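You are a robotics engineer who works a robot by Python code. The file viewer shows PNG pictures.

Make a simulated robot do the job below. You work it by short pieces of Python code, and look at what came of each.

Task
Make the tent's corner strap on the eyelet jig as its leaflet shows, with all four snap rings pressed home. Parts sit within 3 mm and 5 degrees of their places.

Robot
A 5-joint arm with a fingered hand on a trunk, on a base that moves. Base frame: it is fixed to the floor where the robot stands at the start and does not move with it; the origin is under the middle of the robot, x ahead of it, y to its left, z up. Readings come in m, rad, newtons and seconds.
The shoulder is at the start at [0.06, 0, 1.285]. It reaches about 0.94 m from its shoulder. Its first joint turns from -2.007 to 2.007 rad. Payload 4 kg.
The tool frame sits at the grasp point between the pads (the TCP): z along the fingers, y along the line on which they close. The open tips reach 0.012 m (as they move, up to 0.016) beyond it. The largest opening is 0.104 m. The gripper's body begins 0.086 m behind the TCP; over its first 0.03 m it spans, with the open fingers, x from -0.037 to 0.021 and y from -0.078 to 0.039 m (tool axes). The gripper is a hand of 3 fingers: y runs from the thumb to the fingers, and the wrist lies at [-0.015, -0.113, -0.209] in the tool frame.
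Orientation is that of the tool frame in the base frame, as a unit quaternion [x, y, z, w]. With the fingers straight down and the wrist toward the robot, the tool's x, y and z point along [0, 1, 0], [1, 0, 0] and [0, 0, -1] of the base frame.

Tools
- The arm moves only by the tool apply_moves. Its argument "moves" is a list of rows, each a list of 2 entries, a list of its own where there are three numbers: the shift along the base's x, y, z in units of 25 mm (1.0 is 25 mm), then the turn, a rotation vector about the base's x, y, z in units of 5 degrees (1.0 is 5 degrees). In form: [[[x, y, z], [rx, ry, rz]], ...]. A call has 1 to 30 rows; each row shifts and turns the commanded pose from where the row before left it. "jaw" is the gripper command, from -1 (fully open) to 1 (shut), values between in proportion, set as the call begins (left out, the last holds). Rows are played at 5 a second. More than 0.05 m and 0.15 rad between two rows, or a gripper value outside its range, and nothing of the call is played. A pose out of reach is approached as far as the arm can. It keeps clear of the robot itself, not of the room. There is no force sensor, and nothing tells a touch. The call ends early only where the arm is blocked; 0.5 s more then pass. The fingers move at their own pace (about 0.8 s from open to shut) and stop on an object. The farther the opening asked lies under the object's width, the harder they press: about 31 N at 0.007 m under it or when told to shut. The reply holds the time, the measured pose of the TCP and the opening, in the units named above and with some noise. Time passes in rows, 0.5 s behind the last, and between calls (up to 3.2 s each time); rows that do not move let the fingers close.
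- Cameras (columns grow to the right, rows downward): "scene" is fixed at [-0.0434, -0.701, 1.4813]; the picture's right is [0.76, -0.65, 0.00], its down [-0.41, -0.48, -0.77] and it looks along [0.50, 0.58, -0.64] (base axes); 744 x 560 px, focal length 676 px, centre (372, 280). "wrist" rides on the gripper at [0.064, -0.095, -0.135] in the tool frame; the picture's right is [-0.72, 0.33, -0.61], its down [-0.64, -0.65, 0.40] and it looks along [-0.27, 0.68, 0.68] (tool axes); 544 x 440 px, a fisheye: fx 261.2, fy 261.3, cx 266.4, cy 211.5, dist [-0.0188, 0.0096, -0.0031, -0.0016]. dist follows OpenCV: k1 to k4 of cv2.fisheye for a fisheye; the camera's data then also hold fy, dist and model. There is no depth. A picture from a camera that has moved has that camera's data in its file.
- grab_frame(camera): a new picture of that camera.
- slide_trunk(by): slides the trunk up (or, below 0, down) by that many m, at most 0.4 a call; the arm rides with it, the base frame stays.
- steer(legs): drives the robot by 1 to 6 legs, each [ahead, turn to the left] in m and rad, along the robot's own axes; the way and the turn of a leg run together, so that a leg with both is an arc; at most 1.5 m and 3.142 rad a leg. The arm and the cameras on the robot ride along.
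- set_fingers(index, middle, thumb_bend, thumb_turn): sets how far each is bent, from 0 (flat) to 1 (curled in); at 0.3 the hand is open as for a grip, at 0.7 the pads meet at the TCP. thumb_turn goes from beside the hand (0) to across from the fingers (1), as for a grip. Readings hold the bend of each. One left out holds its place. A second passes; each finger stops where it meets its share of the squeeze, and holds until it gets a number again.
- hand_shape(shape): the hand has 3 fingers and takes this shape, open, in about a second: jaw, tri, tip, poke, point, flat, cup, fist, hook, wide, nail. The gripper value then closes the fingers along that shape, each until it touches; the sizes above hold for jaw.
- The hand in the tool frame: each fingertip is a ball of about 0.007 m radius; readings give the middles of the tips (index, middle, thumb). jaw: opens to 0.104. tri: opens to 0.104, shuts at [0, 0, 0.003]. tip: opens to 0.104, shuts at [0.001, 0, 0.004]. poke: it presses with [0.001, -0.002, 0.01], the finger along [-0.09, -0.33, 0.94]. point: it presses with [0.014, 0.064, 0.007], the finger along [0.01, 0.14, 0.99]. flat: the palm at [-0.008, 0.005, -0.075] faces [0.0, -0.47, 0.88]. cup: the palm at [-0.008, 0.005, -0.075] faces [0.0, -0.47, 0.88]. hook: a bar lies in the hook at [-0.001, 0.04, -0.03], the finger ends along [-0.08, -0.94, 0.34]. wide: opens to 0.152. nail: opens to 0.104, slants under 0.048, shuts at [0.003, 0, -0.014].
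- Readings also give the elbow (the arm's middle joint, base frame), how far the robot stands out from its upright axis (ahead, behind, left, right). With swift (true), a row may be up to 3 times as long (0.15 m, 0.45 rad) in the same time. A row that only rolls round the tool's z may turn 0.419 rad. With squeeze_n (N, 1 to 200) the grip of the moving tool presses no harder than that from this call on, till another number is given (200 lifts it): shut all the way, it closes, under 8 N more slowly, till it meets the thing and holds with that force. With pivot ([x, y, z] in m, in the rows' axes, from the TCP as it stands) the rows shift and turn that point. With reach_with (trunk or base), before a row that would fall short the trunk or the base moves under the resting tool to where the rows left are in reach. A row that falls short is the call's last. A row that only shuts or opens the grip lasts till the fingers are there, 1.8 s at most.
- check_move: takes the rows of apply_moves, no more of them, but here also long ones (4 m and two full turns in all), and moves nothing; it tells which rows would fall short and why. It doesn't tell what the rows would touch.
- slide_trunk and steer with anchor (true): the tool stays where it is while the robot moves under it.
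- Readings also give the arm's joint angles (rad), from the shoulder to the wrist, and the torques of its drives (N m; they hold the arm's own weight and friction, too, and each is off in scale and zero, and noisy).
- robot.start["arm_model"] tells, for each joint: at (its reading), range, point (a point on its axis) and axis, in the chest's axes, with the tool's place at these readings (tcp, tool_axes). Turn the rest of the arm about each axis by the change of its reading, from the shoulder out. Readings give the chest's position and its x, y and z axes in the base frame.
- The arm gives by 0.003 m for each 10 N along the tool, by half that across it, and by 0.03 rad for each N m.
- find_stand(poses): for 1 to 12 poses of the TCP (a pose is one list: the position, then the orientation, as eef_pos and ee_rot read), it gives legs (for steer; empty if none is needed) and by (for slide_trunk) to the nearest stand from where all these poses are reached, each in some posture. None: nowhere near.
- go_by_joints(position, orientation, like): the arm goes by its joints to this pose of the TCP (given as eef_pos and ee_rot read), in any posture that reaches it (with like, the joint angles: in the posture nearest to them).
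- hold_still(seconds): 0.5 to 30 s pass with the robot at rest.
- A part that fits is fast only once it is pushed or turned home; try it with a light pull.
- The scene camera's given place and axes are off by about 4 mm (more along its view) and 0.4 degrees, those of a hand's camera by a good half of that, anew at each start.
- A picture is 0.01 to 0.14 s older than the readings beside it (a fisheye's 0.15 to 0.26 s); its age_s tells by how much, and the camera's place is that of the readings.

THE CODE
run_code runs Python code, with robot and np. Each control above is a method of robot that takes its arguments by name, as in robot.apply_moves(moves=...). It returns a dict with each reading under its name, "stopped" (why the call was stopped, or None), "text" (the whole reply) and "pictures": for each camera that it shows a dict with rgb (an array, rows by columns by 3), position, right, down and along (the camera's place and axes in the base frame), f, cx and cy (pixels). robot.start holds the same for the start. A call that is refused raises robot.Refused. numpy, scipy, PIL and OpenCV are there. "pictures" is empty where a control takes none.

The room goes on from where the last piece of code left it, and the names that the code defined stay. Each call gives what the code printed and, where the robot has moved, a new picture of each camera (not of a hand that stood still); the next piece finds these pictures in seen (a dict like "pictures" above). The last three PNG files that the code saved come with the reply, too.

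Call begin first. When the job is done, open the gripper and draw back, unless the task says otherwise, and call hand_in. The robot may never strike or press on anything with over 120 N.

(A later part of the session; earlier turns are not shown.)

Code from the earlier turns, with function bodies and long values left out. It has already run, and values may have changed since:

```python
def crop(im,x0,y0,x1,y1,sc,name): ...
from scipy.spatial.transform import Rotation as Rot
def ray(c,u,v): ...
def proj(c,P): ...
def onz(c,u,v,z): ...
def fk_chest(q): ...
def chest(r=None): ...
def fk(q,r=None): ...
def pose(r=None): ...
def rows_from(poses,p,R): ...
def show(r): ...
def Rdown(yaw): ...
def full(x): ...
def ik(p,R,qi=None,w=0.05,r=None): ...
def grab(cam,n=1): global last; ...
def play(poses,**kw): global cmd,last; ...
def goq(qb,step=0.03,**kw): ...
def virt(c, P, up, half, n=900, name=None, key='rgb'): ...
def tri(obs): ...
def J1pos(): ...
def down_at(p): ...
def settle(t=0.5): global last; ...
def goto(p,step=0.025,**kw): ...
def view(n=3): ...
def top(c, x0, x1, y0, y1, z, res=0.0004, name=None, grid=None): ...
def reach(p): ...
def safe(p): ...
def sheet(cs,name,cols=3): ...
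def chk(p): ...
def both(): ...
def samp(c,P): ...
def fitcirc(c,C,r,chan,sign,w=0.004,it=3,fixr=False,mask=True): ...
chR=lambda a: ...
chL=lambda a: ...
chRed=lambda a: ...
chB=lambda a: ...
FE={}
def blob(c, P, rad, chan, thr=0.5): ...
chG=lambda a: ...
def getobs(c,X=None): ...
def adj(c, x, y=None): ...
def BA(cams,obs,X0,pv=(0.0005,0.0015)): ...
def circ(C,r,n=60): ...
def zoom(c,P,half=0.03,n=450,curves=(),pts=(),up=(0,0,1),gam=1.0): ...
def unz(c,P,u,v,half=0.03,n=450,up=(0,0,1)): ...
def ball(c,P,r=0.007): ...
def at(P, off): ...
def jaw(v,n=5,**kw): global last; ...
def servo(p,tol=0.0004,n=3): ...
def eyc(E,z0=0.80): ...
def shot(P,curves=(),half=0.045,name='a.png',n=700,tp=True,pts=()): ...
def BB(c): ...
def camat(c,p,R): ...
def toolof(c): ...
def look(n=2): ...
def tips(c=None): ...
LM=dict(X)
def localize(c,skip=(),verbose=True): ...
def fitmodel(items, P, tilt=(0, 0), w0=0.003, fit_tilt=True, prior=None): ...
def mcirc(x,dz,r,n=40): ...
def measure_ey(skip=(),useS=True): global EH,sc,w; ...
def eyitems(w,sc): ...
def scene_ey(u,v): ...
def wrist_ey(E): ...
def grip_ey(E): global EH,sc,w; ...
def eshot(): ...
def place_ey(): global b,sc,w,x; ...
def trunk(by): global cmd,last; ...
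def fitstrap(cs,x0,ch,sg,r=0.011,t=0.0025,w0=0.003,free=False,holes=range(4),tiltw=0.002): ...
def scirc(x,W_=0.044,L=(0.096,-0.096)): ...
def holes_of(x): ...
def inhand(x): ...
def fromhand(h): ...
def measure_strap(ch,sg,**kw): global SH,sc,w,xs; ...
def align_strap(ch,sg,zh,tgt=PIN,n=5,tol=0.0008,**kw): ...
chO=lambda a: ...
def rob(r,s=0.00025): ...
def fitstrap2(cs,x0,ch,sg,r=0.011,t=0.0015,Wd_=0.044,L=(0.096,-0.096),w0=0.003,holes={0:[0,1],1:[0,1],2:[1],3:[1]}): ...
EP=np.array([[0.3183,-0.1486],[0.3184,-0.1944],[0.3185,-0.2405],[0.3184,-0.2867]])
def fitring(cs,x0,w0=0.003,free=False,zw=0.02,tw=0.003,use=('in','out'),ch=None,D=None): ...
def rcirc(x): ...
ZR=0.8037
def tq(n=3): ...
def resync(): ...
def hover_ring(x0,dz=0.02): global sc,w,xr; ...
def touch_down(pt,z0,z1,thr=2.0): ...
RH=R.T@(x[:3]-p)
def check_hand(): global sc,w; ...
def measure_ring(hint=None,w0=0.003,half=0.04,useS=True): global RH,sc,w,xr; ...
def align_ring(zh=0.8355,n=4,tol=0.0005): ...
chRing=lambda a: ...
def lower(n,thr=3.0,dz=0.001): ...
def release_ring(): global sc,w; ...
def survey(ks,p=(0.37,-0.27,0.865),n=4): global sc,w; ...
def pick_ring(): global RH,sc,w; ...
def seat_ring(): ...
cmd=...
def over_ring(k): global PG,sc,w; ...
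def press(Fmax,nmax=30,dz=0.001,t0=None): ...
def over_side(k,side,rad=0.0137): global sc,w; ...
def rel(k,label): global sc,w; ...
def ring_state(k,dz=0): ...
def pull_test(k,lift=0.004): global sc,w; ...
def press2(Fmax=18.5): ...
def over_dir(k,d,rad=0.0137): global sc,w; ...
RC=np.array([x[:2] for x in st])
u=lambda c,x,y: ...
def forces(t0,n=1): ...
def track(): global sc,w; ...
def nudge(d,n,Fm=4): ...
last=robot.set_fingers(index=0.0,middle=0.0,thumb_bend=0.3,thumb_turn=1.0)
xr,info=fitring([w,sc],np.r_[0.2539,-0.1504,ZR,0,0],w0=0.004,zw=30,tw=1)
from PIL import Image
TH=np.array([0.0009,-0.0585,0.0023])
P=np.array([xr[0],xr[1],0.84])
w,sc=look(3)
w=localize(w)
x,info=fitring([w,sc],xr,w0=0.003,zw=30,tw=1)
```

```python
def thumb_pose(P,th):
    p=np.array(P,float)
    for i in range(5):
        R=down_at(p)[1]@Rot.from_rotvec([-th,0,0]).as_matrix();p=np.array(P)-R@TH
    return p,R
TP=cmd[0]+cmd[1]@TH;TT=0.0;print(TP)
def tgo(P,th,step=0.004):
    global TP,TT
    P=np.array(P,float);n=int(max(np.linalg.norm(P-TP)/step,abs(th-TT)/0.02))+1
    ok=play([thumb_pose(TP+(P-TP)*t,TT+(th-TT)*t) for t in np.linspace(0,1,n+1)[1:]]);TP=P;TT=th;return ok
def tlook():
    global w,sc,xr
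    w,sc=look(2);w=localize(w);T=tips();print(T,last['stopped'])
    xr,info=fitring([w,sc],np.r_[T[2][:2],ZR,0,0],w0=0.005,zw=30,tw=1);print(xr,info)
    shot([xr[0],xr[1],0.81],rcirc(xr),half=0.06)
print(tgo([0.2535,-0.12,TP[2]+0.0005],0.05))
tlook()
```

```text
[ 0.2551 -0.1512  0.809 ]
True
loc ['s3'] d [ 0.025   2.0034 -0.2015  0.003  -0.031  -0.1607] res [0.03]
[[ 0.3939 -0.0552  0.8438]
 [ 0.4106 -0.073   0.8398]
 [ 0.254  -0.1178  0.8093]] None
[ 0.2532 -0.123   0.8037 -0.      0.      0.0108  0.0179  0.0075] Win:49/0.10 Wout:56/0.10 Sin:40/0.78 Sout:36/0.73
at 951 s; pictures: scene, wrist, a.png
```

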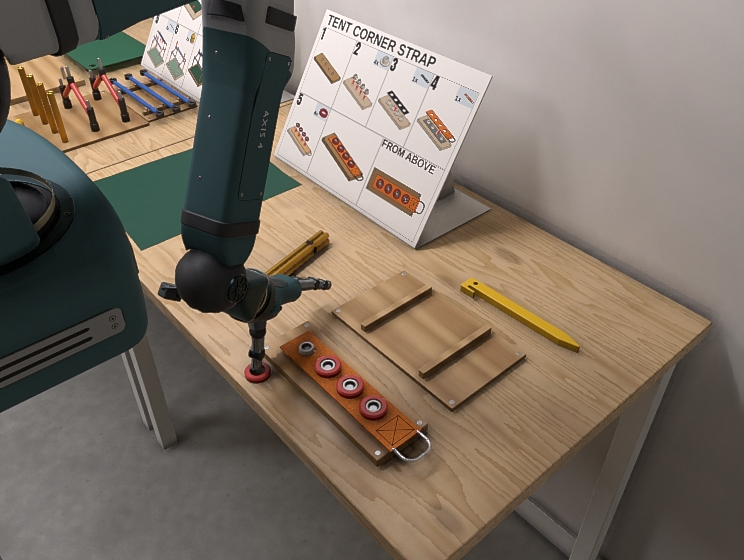

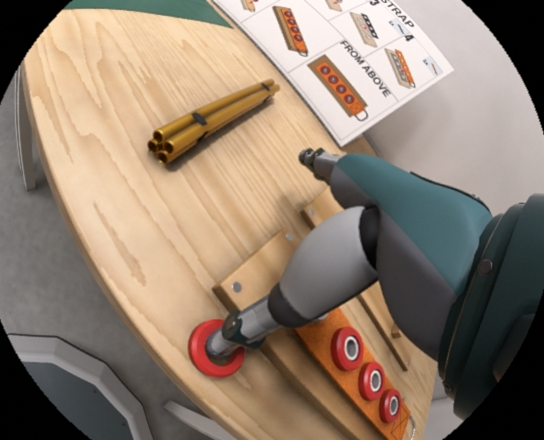

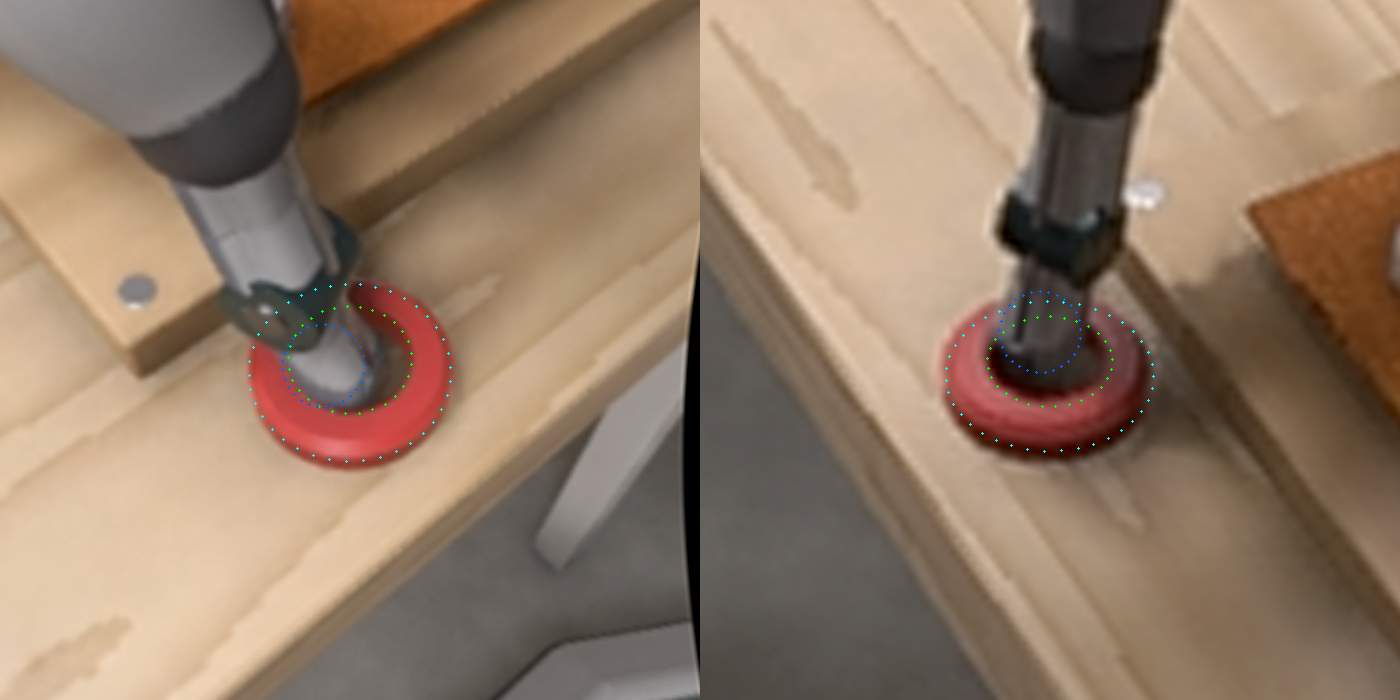

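```python
print(tgo([0.2535,-0.075,TP[2]],0.11));print(tgo([0.262,-0.060,TP[2]],0.11));print(tgo([0.285,-0.057,TP[2]],0.11))
tlook()
```

```text
True
True
True
loc ['s3'] d [ 0.2139  2.1781 -0.5847  0.2602 -0.1785 -0.2534] res [0.03]
[[ 0.4131  0.0263  0.8526]
 [ 0.4324  0.0112  0.8491]
 [ 0.2856 -0.0546  0.809 ]] None
[ 0.281  -0.0575  0.8037  0.      0.      0.0108  0.0177  0.0075] Win:55/0.08 Wout:60/0.13 Sin:31/0.69 Sout:37/0.57
at 957 s; pictures: scene, wrist, a.png
```

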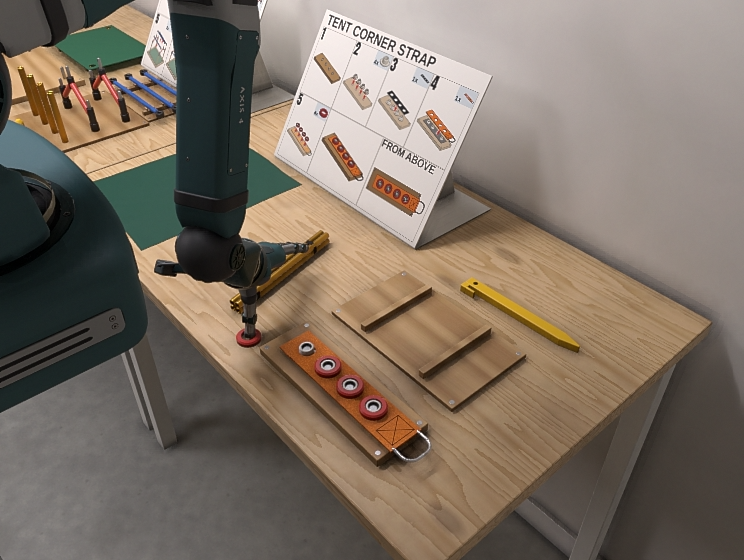

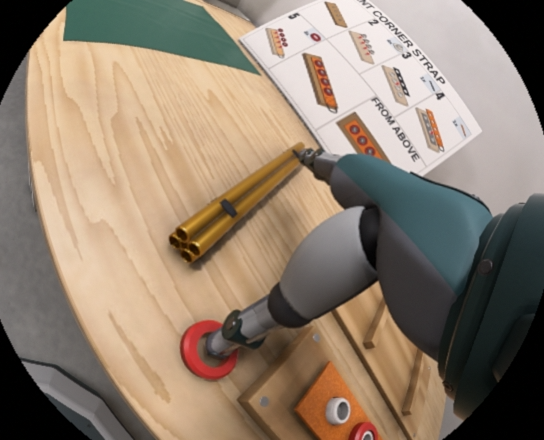

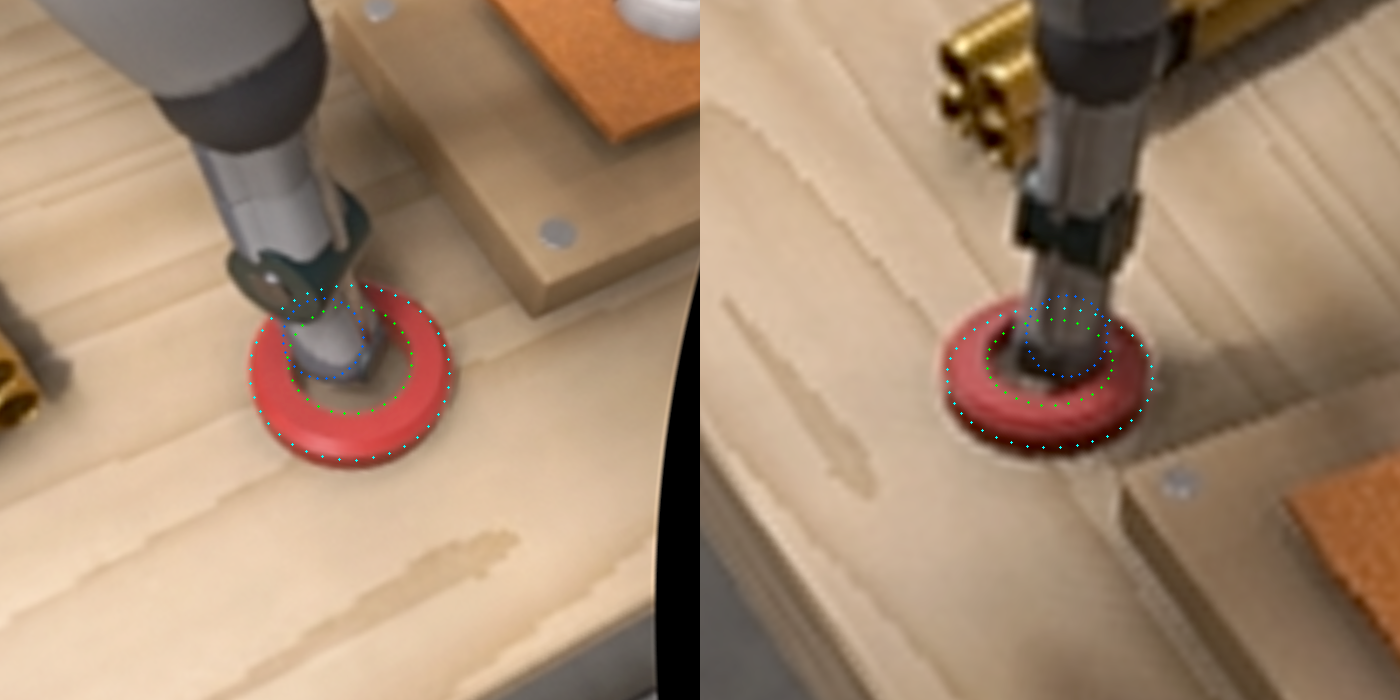

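```python
A,B=onz(sc,275,155,0.8),onz(sc,415,248,0.8);print(A,B)
p,R=thumb_pose([0.368,-0.048,TP[2]],0.11);F=p+np.array(last['fingertips'])@R.T;print(F)
u=(B-A)/np.linalg.norm(B-A);d=[abs(np.cross(u,f*[1,1,0]-A*[1,1,0])[2]) for f in F];print(d)
if min(d)>0.04:
    print(tgo([0.368,-0.048,TP[2]],0.11));tgo(TP+[-0.003,0,0],0.11);tgo(TP+[0,0,0.012],0.11,step=0.003)
    tlook()
```

```text
[0.6187 0.3694 0.8   ] [ 0.6148 -0.0539  0.8   ]
[[ 0.5017  0.0231  0.8532]
 [ 0.5198  0.0066  0.8497]
 [ 0.3685 -0.0478  0.8096]]
[np.float64(0.11379581124417759), np.float64(0.095600262110646), np.float64(0.2464279677856019)]
True
loc ['s0', 's4'] d [-0.752   1.7614 -1.2842  0.7332  1.1173  1.3968] res [0.16 0.3 ]
[[ 0.4978  0.0253  0.8638]
 [ 0.5159  0.0089  0.8603]
 [ 0.3647 -0.0461  0.8203]] None
[ 0.3637 -0.0479  0.8037  0.     -0.      0.0108  0.0178  0.0075] Win:51/0.13 Wout:59/0.18 Sin:44/0.82 Sout:51/0.46
at 964 s; pictures: scene, wrist, a.png
```

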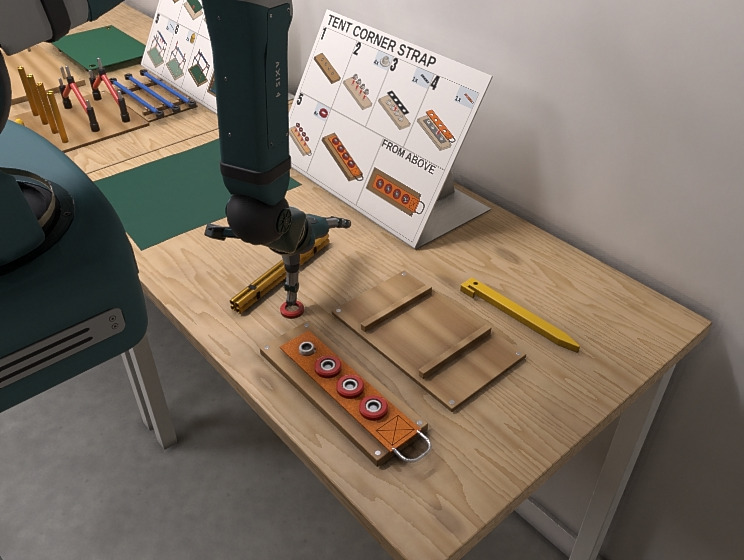

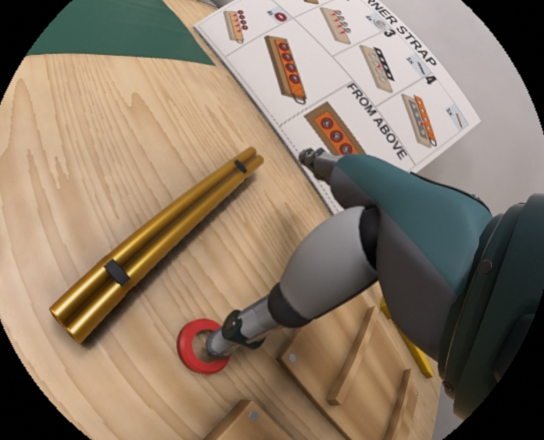

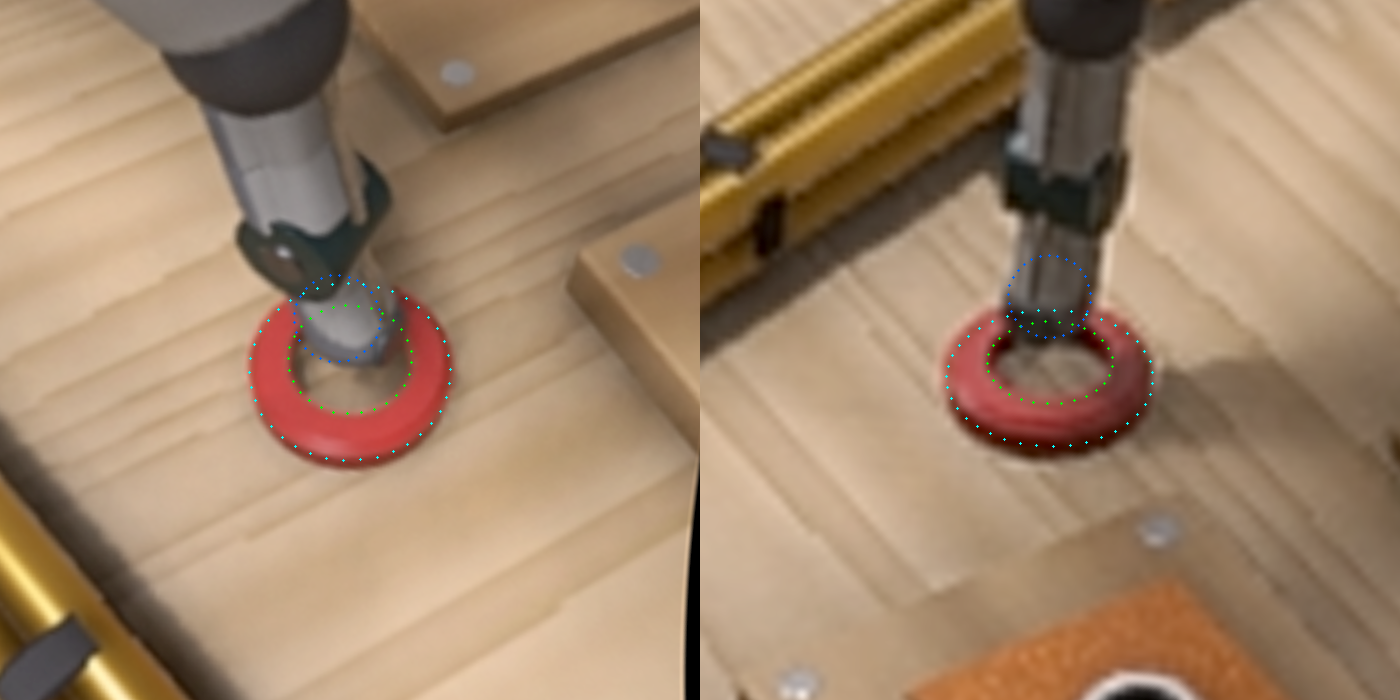

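```python
XR0=xr.copy()
tgo(TP+[0,0,0.05],0.0,step=0.01);goto([0.38,-0.12,0.885])
last=robot.hand_shape(shape='nail');jaw(0.11,4)
print(EP,RC,list(LM),list(FE))
o=survey([1,2,3],p=(0.38,-0.27,0.87))
xe,info2=fitmodel(eyitems(w,sc)[:2],[*EP[0],0.8293],w0=0.0015,fit_tilt=False);print('barrel0',xe,info2)
sheet([zoom(c,[*EP[0],0.827],0.03,600,gam=0.85,curves=[circ([*xe[:3]],0.007,30)]) for c in(w,sc)],'b.png',2)
```

```text
[[ 0.3183 -0.1486]
 [ 0.3184 -0.1944]
 [ 0.3189 -0.2404]
 [ 0.3186 -0.287 ]] [[ 0.3175 -0.1501]
 [ 0.3201 -0.1948]
 [ 0.3187 -0.2377]
 [ 0.3139 -0.2868]] ['r3', 'r4', 'r1', 'r2', 's0', 's1', 's2', 's3', 's4', 's5'] ['r3', 'r4', 'r2']
loc ['s0', 's2', 's4'] d [-0.1286  1.6479  0.1358  1.0764  0.0371 -6.0684] res [0.07 0.07 0.02]
1 ring [ 0.3192 -0.1941  0.8266  0.0029  0.0009] Win:72/0.10 Wout:72/0.05 Sin:72/0.25 Sout:60/0.29 | barrel [ 0.3192 -0.1941  0.829 ] top-barrel 1.27
2 ring [ 0.3194 -0.2405  0.8266  0.0078 -0.015 ] Win:72/0.11 Wout:72/0.05 Sin:72/0.21 Sout:61/0.21 | barrel [ 0.3194 -0.2404  0.8289] top-barrel 1.47
3 ring [ 0.3192 -0.2866  0.8266 -0.0007 -0.0003] Win:72/0.10 Wout:64/0.21 Sin:72/0.12 Sout:63/0.32 | barrel [ 0.3193 -0.2867  0.829 ] top-barrel 1.26
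barrel0 [ 0.3181 -0.148   0.8291 -0.     -0.    ] [(72, np.float64(-0.04), np.float64(0.05)), (57, np.float64(-0.11), np.float64(0.21))]
at 973 s; pictures: scene, wrist, a.png, b.png
```

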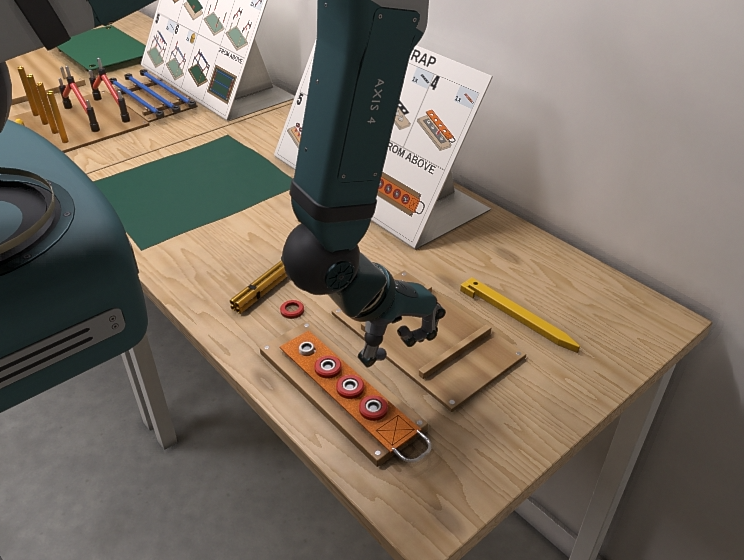

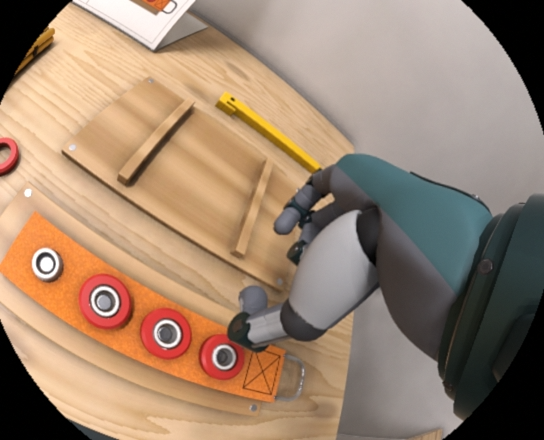

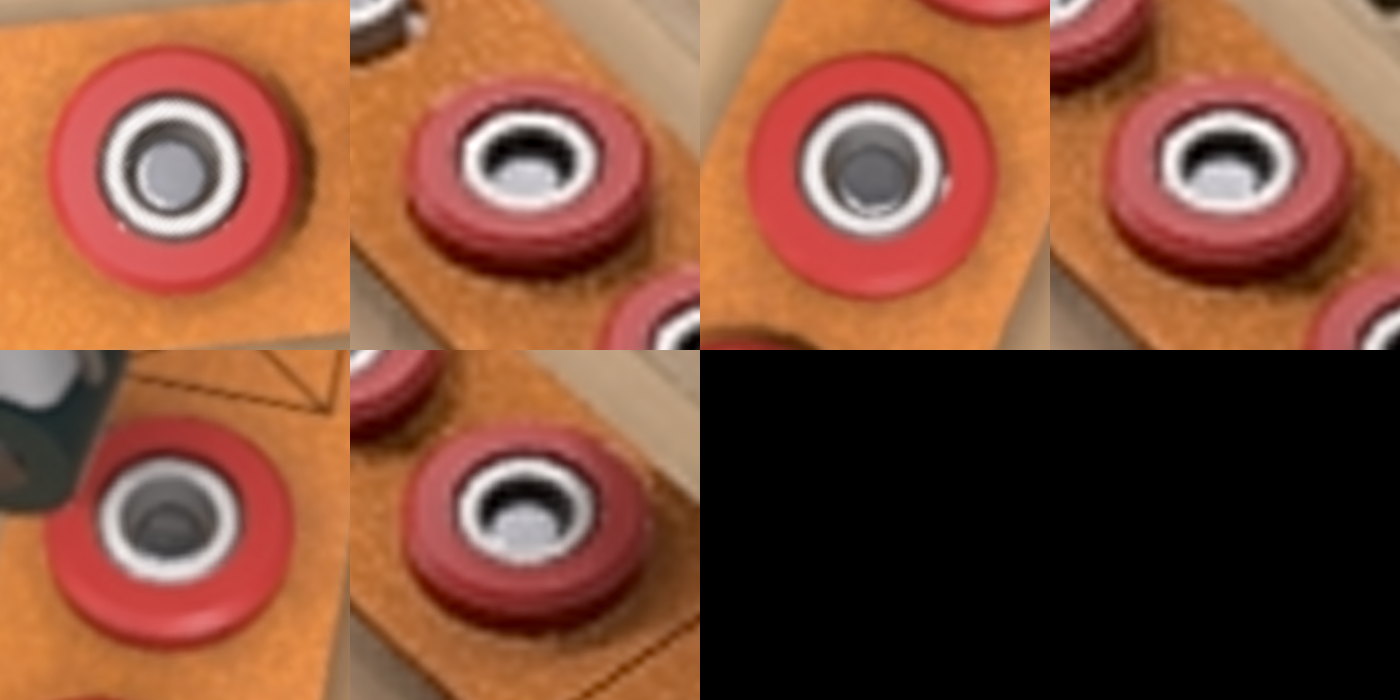

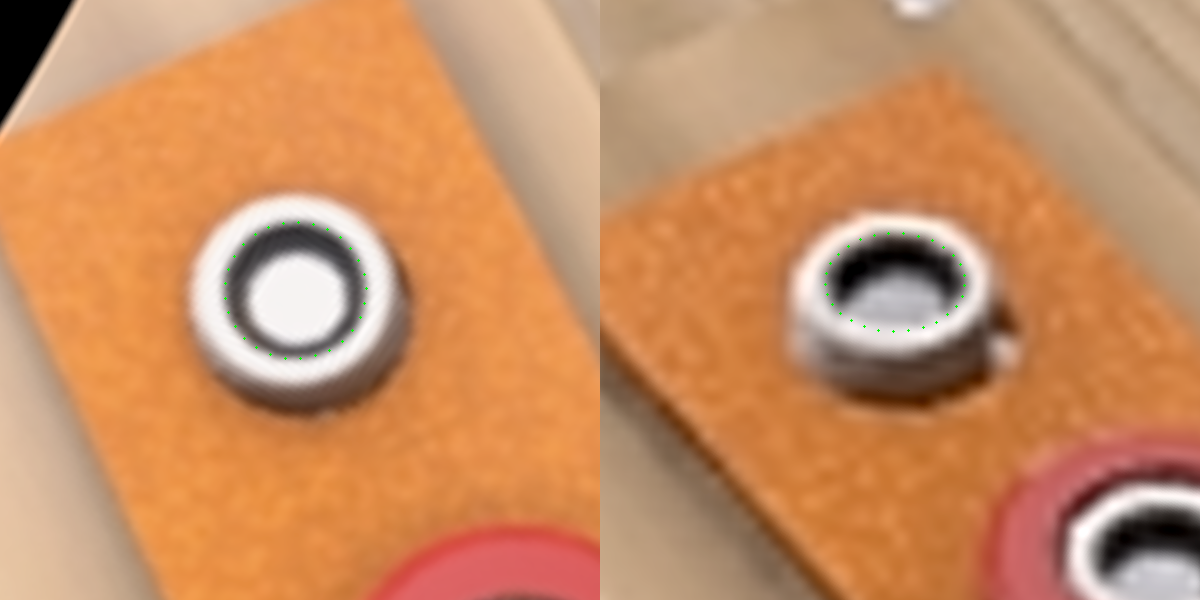

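```python
EP[0]=xe[:2]
for i,x in zip([1,2,3],o): EP[i]=x[:2];RC[i]=x[:2]
k=0
hover_ring(XR0)
```

```text
[ 0.3644 -0.0499  0.8037  0.     -0.      0.0108  0.0177  0.0075] Win:66/0.13 Wout:54/0.09 0.0439 [[0.001, 0.0296, -0.0136], [-0.0098, -0.0039, -0.047], [0.0004, -0.0308, -0.0137]]
at 979 s; pictures: scene, wrist, a.png
```

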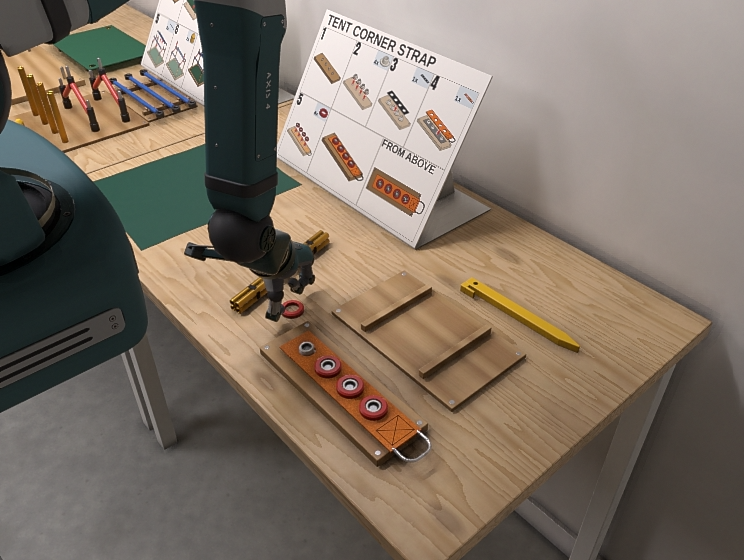

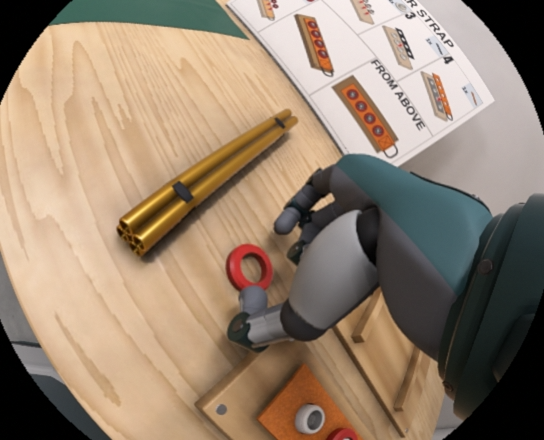

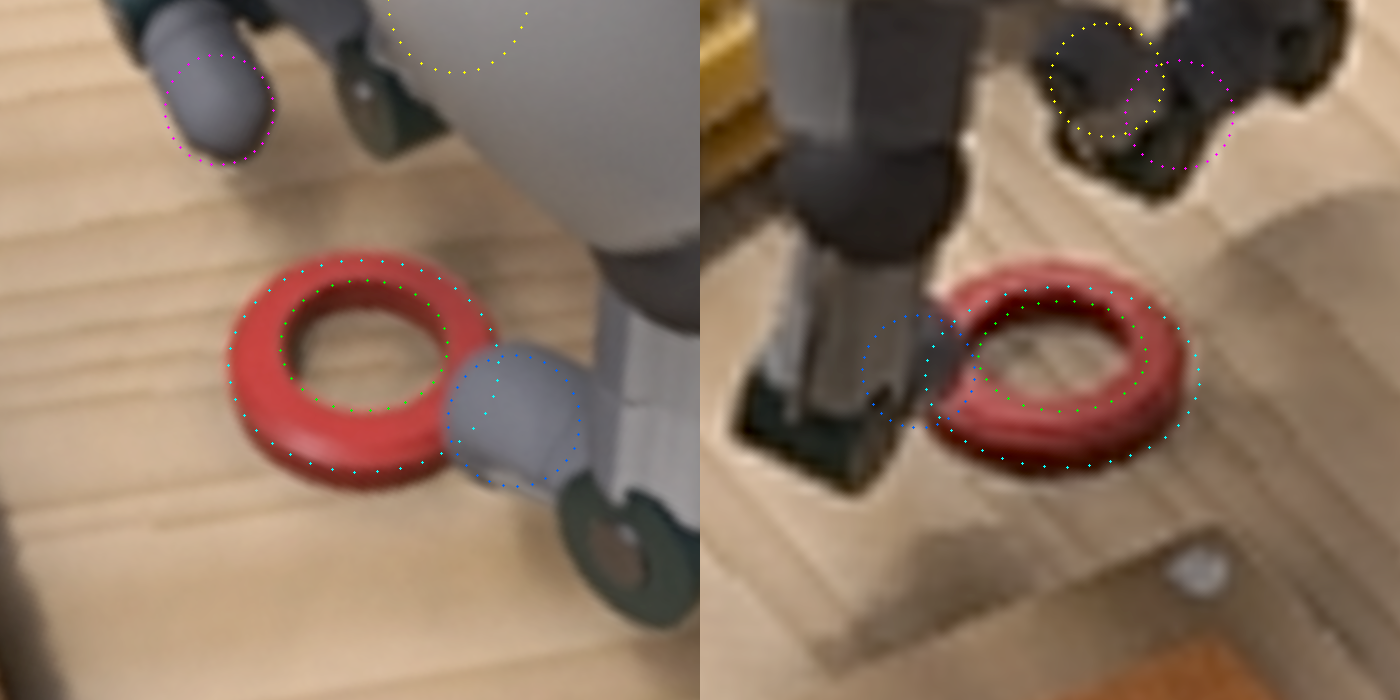

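```python
pick_ring()
```

```text
0.7980 F -0.1 [  0.09  -16.61    0.495  -0.755   0.1  ] 0.7988
0.7970 F -0.4 [ -0.085 -16.695   0.745  -0.79    0.1  ] 0.7987
0.7960 F -0.5 [  0.03  -16.76    0.75   -0.74    0.065] 0.7972
0.7950 F -0.2 [  0.125 -16.645   0.665  -0.73    0.09 ] 0.7952
0.7940 F 2.1 [ -0.045 -15.68    0.31   -0.73    0.06 ] 0.7945
in tool [ 0.0008 -0.0001 -0.0098] Win:56/0.12 Wout:60/0.13
0.0304 [[0.0018, 0.021, -0.0136], [-0.0094, -0.0032, -0.0566], [0.0016, -0.0238, -0.0154]] [0.0, -16.17, 0.28, 0.63, -0.11, -0.63, 0.07]
hand [  2.5975  -0.4576 -11.1001] [ 0.0089 -0.0021] Win:56/0.06 Wout:48/0.08 0.0303 [0.0012, 0.0224, -0.0139] [0.0016, -0.0238, -0.0154]
hand [  2.6239  -0.4716 -11.1   ] [ 0.0078 -0.0019] Win:53/0.07 Wout:48/0.10 0.0303 [0.0012, 0.0224, -0.0139] [0.0016, -0.0238, -0.0154]
hand [  2.5925  -0.4439 -11.1   ] [ 0.0044 -0.0033] Win:54/0.06 Wout:50/0.09 0.0303 [0.0012, 0.0224, -0.0139] [0.0016, -0.0238, -0.0154]
at 1001 s; pictures: scene, wrist, a.png
```

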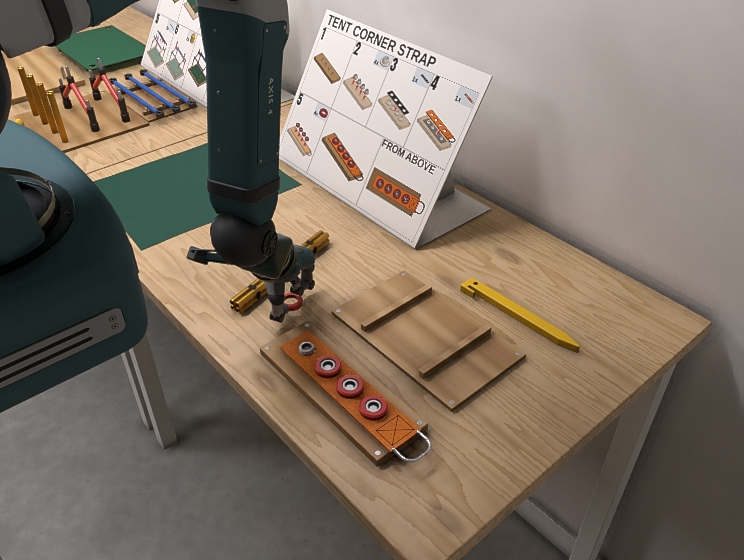

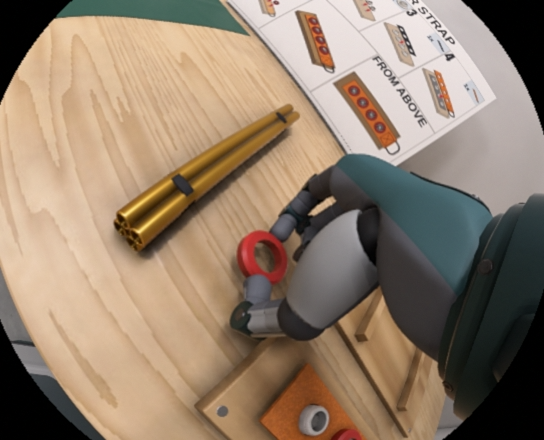

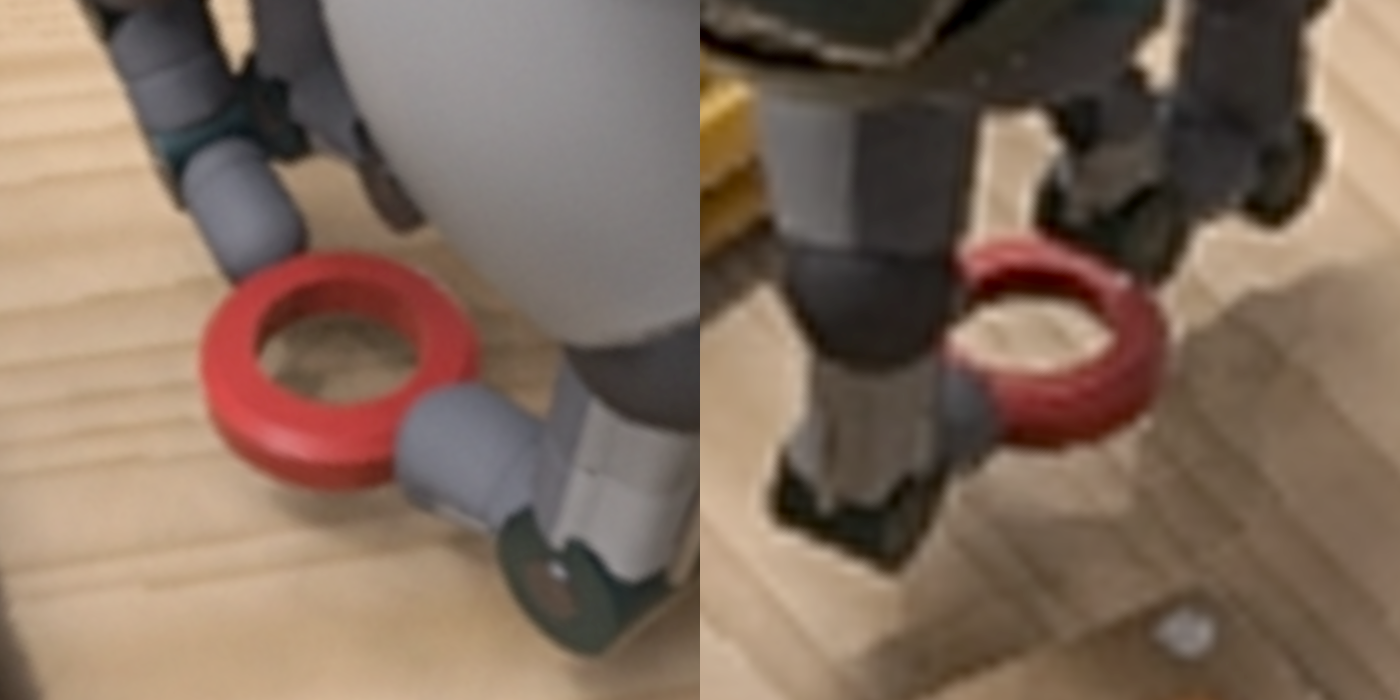

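```python
goto(cmd[0]*[1,1,0]+[0,0,0.842],step=0.008)
goto(at([*EP[k],0.853],RH),step=0.012);check_hand()
goto(at([*EP[k],0.842],RH),step=0.005);measure_ring();print(align_ring(0.836))
```

```text
hand [  2.7314  -0.5266 -11.1001] [0.0042 0.0022] Win:55/0.08 Wout:48/0.11 0.0303 [0.0012, 0.0224, -0.0139] [0.0016, -0.0238, -0.0154]
loc ['s0', 's1', 's2', 's3', 's4', 's5'] d [-0.4717  0.9786  0.4853  0.4617 -0.2193 -0.0031] res [0.01 0.77 0.19 0.06 0.06 0.18]
ring [ 0.3174 -0.1467  0.8427 -0.0019  0.0063  0.0107  0.0178  0.0075] Win:57/0.12 Wout:50/0.14 Sin:56/0.32 Sout:38/0.30 
   err [-0.6931  1.2735] z 0.8427 hand [ 0.0028 -0.0007 -0.0113] 0.0303 tq [ -0.08 -15.03   2.22  -0.79   0.09] cmd z 0.8309
loc ['s0', 's1', 's2', 's3', 's4'] d [-0.9738  0.735  -0.2773  0.5407  1.775   1.863 ] res [0.1  0.66 0.51 0.08 0.02]
ring [ 0.3175 -0.1481  0.8354 -0.0201  0.013   0.0106  0.0178  0.0075] Win:58/0.12 Wout:50/0.13 Sin:56/0.34 Sout:38/0.23 
   err [-0.5475 -0.0852] z 0.8354 hand [ 0.0029 -0.0007 -0.0115] 0.0303 tq [ -0.02 -15.04   2.27  -0.75   0.09] cmd z 0.8242
loc ['s0', 's1', 's2', 's3', 's4'] d [-1.4323  0.8185  0.0764  0.6963  0.9852  1.9362] res [0.1  0.7  0.57 0.13 0.06]
ring [ 0.3176 -0.148   0.8365 -0.0258  0.0298  0.0107  0.0178  0.0075] Win:59/0.18 Wout:54/0.18 Sin:58/0.24 Sout:36/0.27 
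   err [-0.472   0.0301] z 0.8365 hand [ 0.0028 -0.0006 -0.0117] 0.0303 tq [ -0.06 -14.79   2.02  -0.72   0.08] cmd z 0.8247
True
at 1010 s; pictures: scene, wrist, a.png
```

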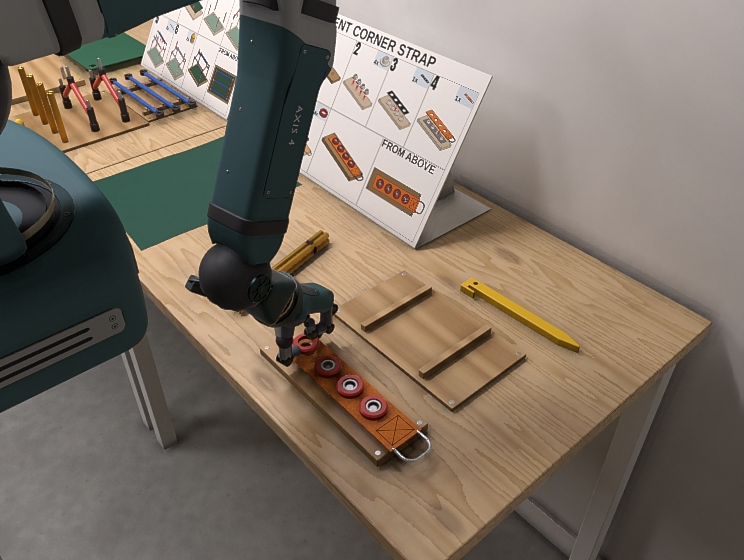

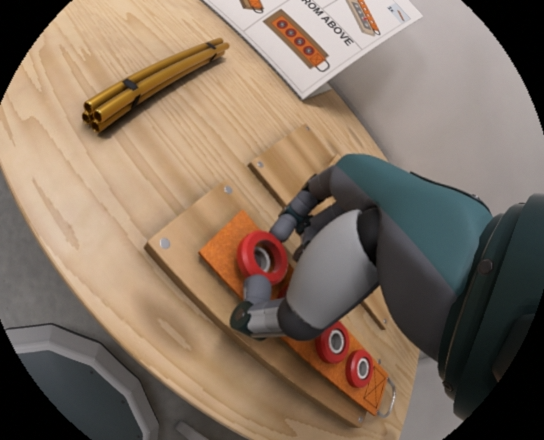

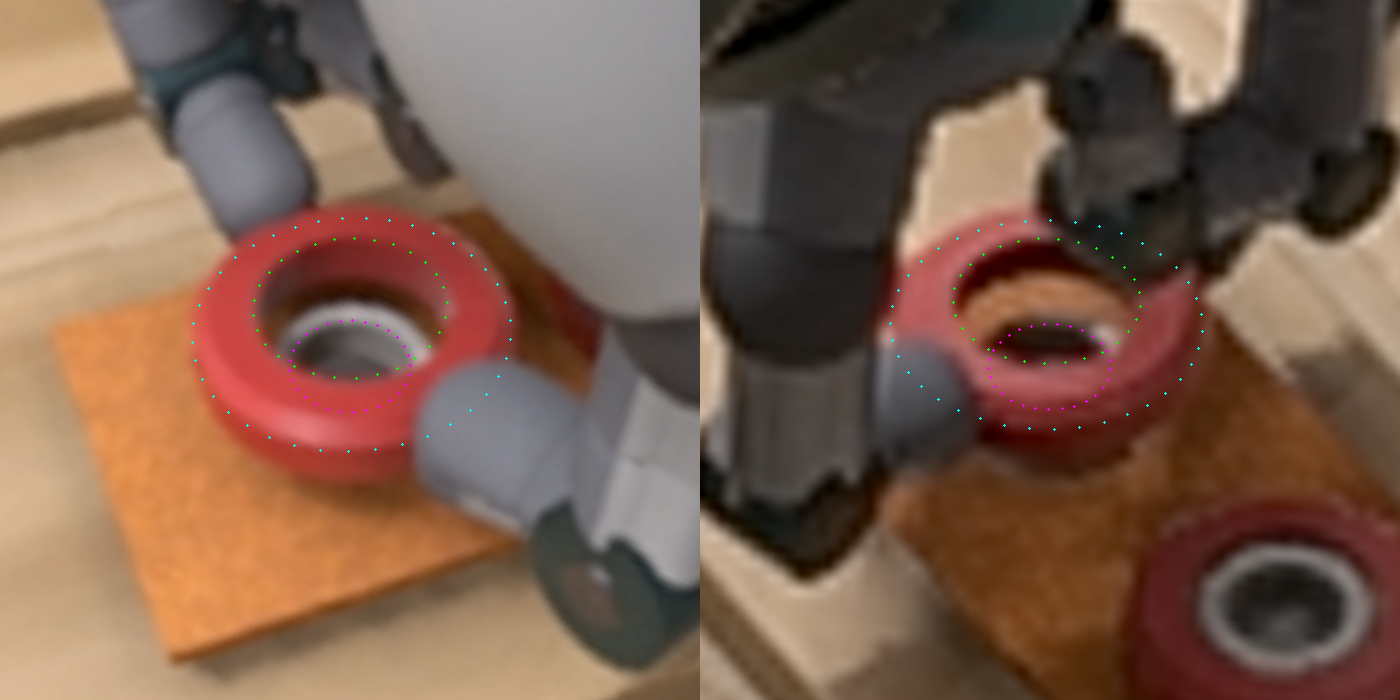

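```python
goto(cmd[0]+[0.0003,0,0]);print(seat_ring())
```

```text
0.8217 F 0.3 [ -0.06  -14.89    2.185  -0.75    0.085] 0.8224 0.0303
0.8207 F -0.3 [ -0.085 -15.09    2.08   -0.75    0.05 ] 0.8210 0.0303
0.8197 F -0.3 [  0.01  -15.1     2.1    -0.725   0.045] 0.8214 0.0303
0.8187 F -0.0 [ -0.05  -14.99    2.205  -0.76    0.055] 0.8192 0.0303
0.8177 F 0.9 [  0.01  -14.695   2.125  -0.735   0.07 ] 0.8179 0.0303
0.8167 F 0.2 [ -0.165 -14.935   2.03   -0.695   0.05 ] 0.8169 0.0303
0.8157 F -0.4 [ -0.05  -15.13    2.21   -0.75    0.075] 0.8153 0.0303
0.8147 F 1.2 [ -0.055 -14.585   2.145  -0.54    0.045] 0.8153 0.0304
0.8137 F 3.0 [ -0.315 -13.98    2.13   -0.39    0.085] 0.8151 0.0304
loc ['s0', 's1', 's2', 's3', 's4'] d [-0.3382  1.6531  0.9945  1.4749 -0.1387  1.8048] res [0.11 1.54 0.41 0.18 0.1 ]
ring [ 0.3188 -0.1471  0.8265  0.0056 -0.0183  0.0105  0.0178  0.0075] Win:72/0.19 Wout:49/0.16 Sin:57/0.22 Sout:32/0.38 
   err [0.6767 0.8606] z 0.8265 hand [ 0.0029 -0.0008 -0.0118] 0.0304 tq [ -0.42 -14.03   2.05  -0.4    0.04] cmd z 0.8137
True
at 1030 s; pictures: scene, wrist, a.png
```

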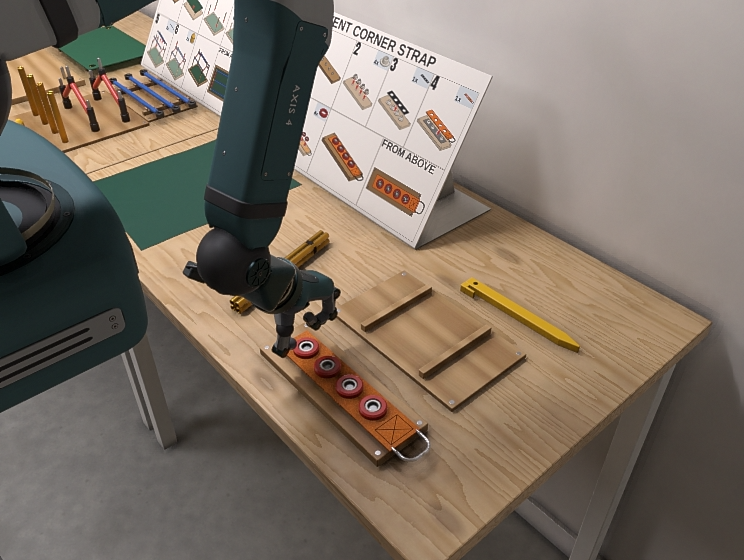

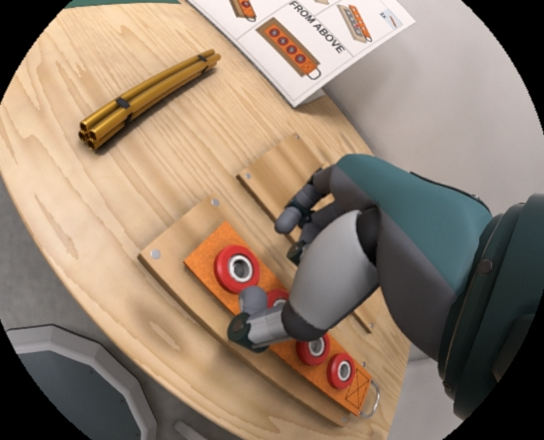

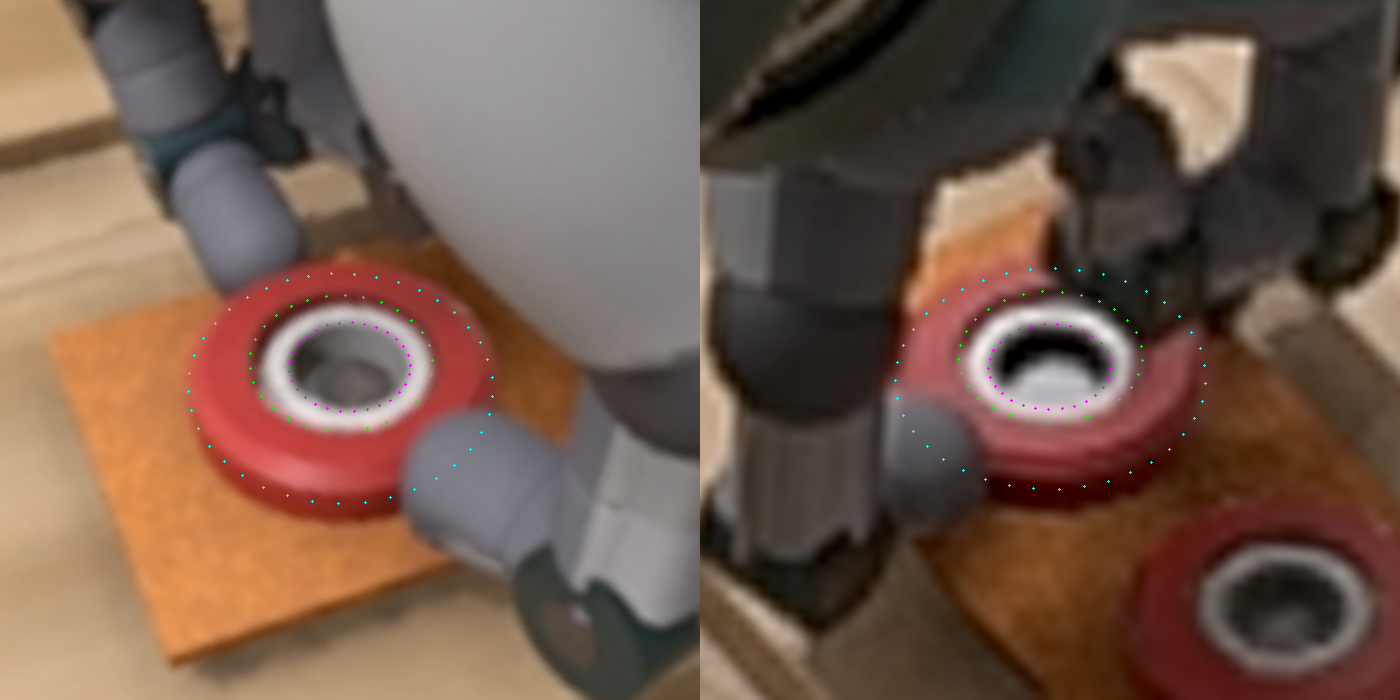

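```python
goto(cmd[0]*[1,1,0]+[0,0,0.87],step=0.01)
o=survey([0,1],p=(0.36,-0.23,0.87));RC[0]=o[0][:2]
import shutil;shutil.copy('a.png','b.png')
goto([0.335,-0.16,0.88])
last=robot.hand_shape(shape='jaw');jaw(0.785,8,squeeze_n=200);settle();print(last['fingertips'],last['opening'])
over_ring(0)
```

```text
loc ['s0', 's2', 's3', 's4'] d [-0.6226  1.4087 -0.0727  1.9695 -0.9684  1.0598] res [0.04 0.07 0.09 0.11]
0 ring [ 0.3181 -0.1469  0.8266  0.0256 -0.0062] Win:72/0.09 Wout:72/0.08 Sin:72/0.20 Sout:61/0.27 | barrel [ 0.3181 -0.1477  0.8294] top-barrel 0.88
1 ring [ 0.3185 -0.1938  0.8267  0.0041 -0.003 ] Win:72/0.08 Wout:72/0.07 Sin:72/0.23 Sout:59/0.37 | barrel [ 0.3184 -0.1937  0.8294] top-barrel 1.11
[[0.0055, 0.0134, 0.0037], [-0.0116, 0.0131, 0.0044], [0.0005, -0.0124, 0.0031]] 0.0109
PG [-0.0028  0.0016  0.0038] r 0.014426420885772059
loc ['s0', 's1', 's2', 's3', 's4', 's5'] d [ 0.0868  1.2219  0.5867  0.4972 -1.5828 -1.1119] res [0.1  0.51 0.11 0.12 0.06 0.29]
e [-0.0868 -1.2219 -0.5867]
loc ['s0', 's1', 's2', 's3', 's4', 's5'] d [ 0.1946  1.0201  0.2156 -0.0348 -1.3262  2.0382] res [0.02 0.54 0.11 0.05 0.03 0.33]
e [-0.1165  0.0796  0.3124]
at 1043 s; pictures: scene, wrist, b.png, a.png
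```

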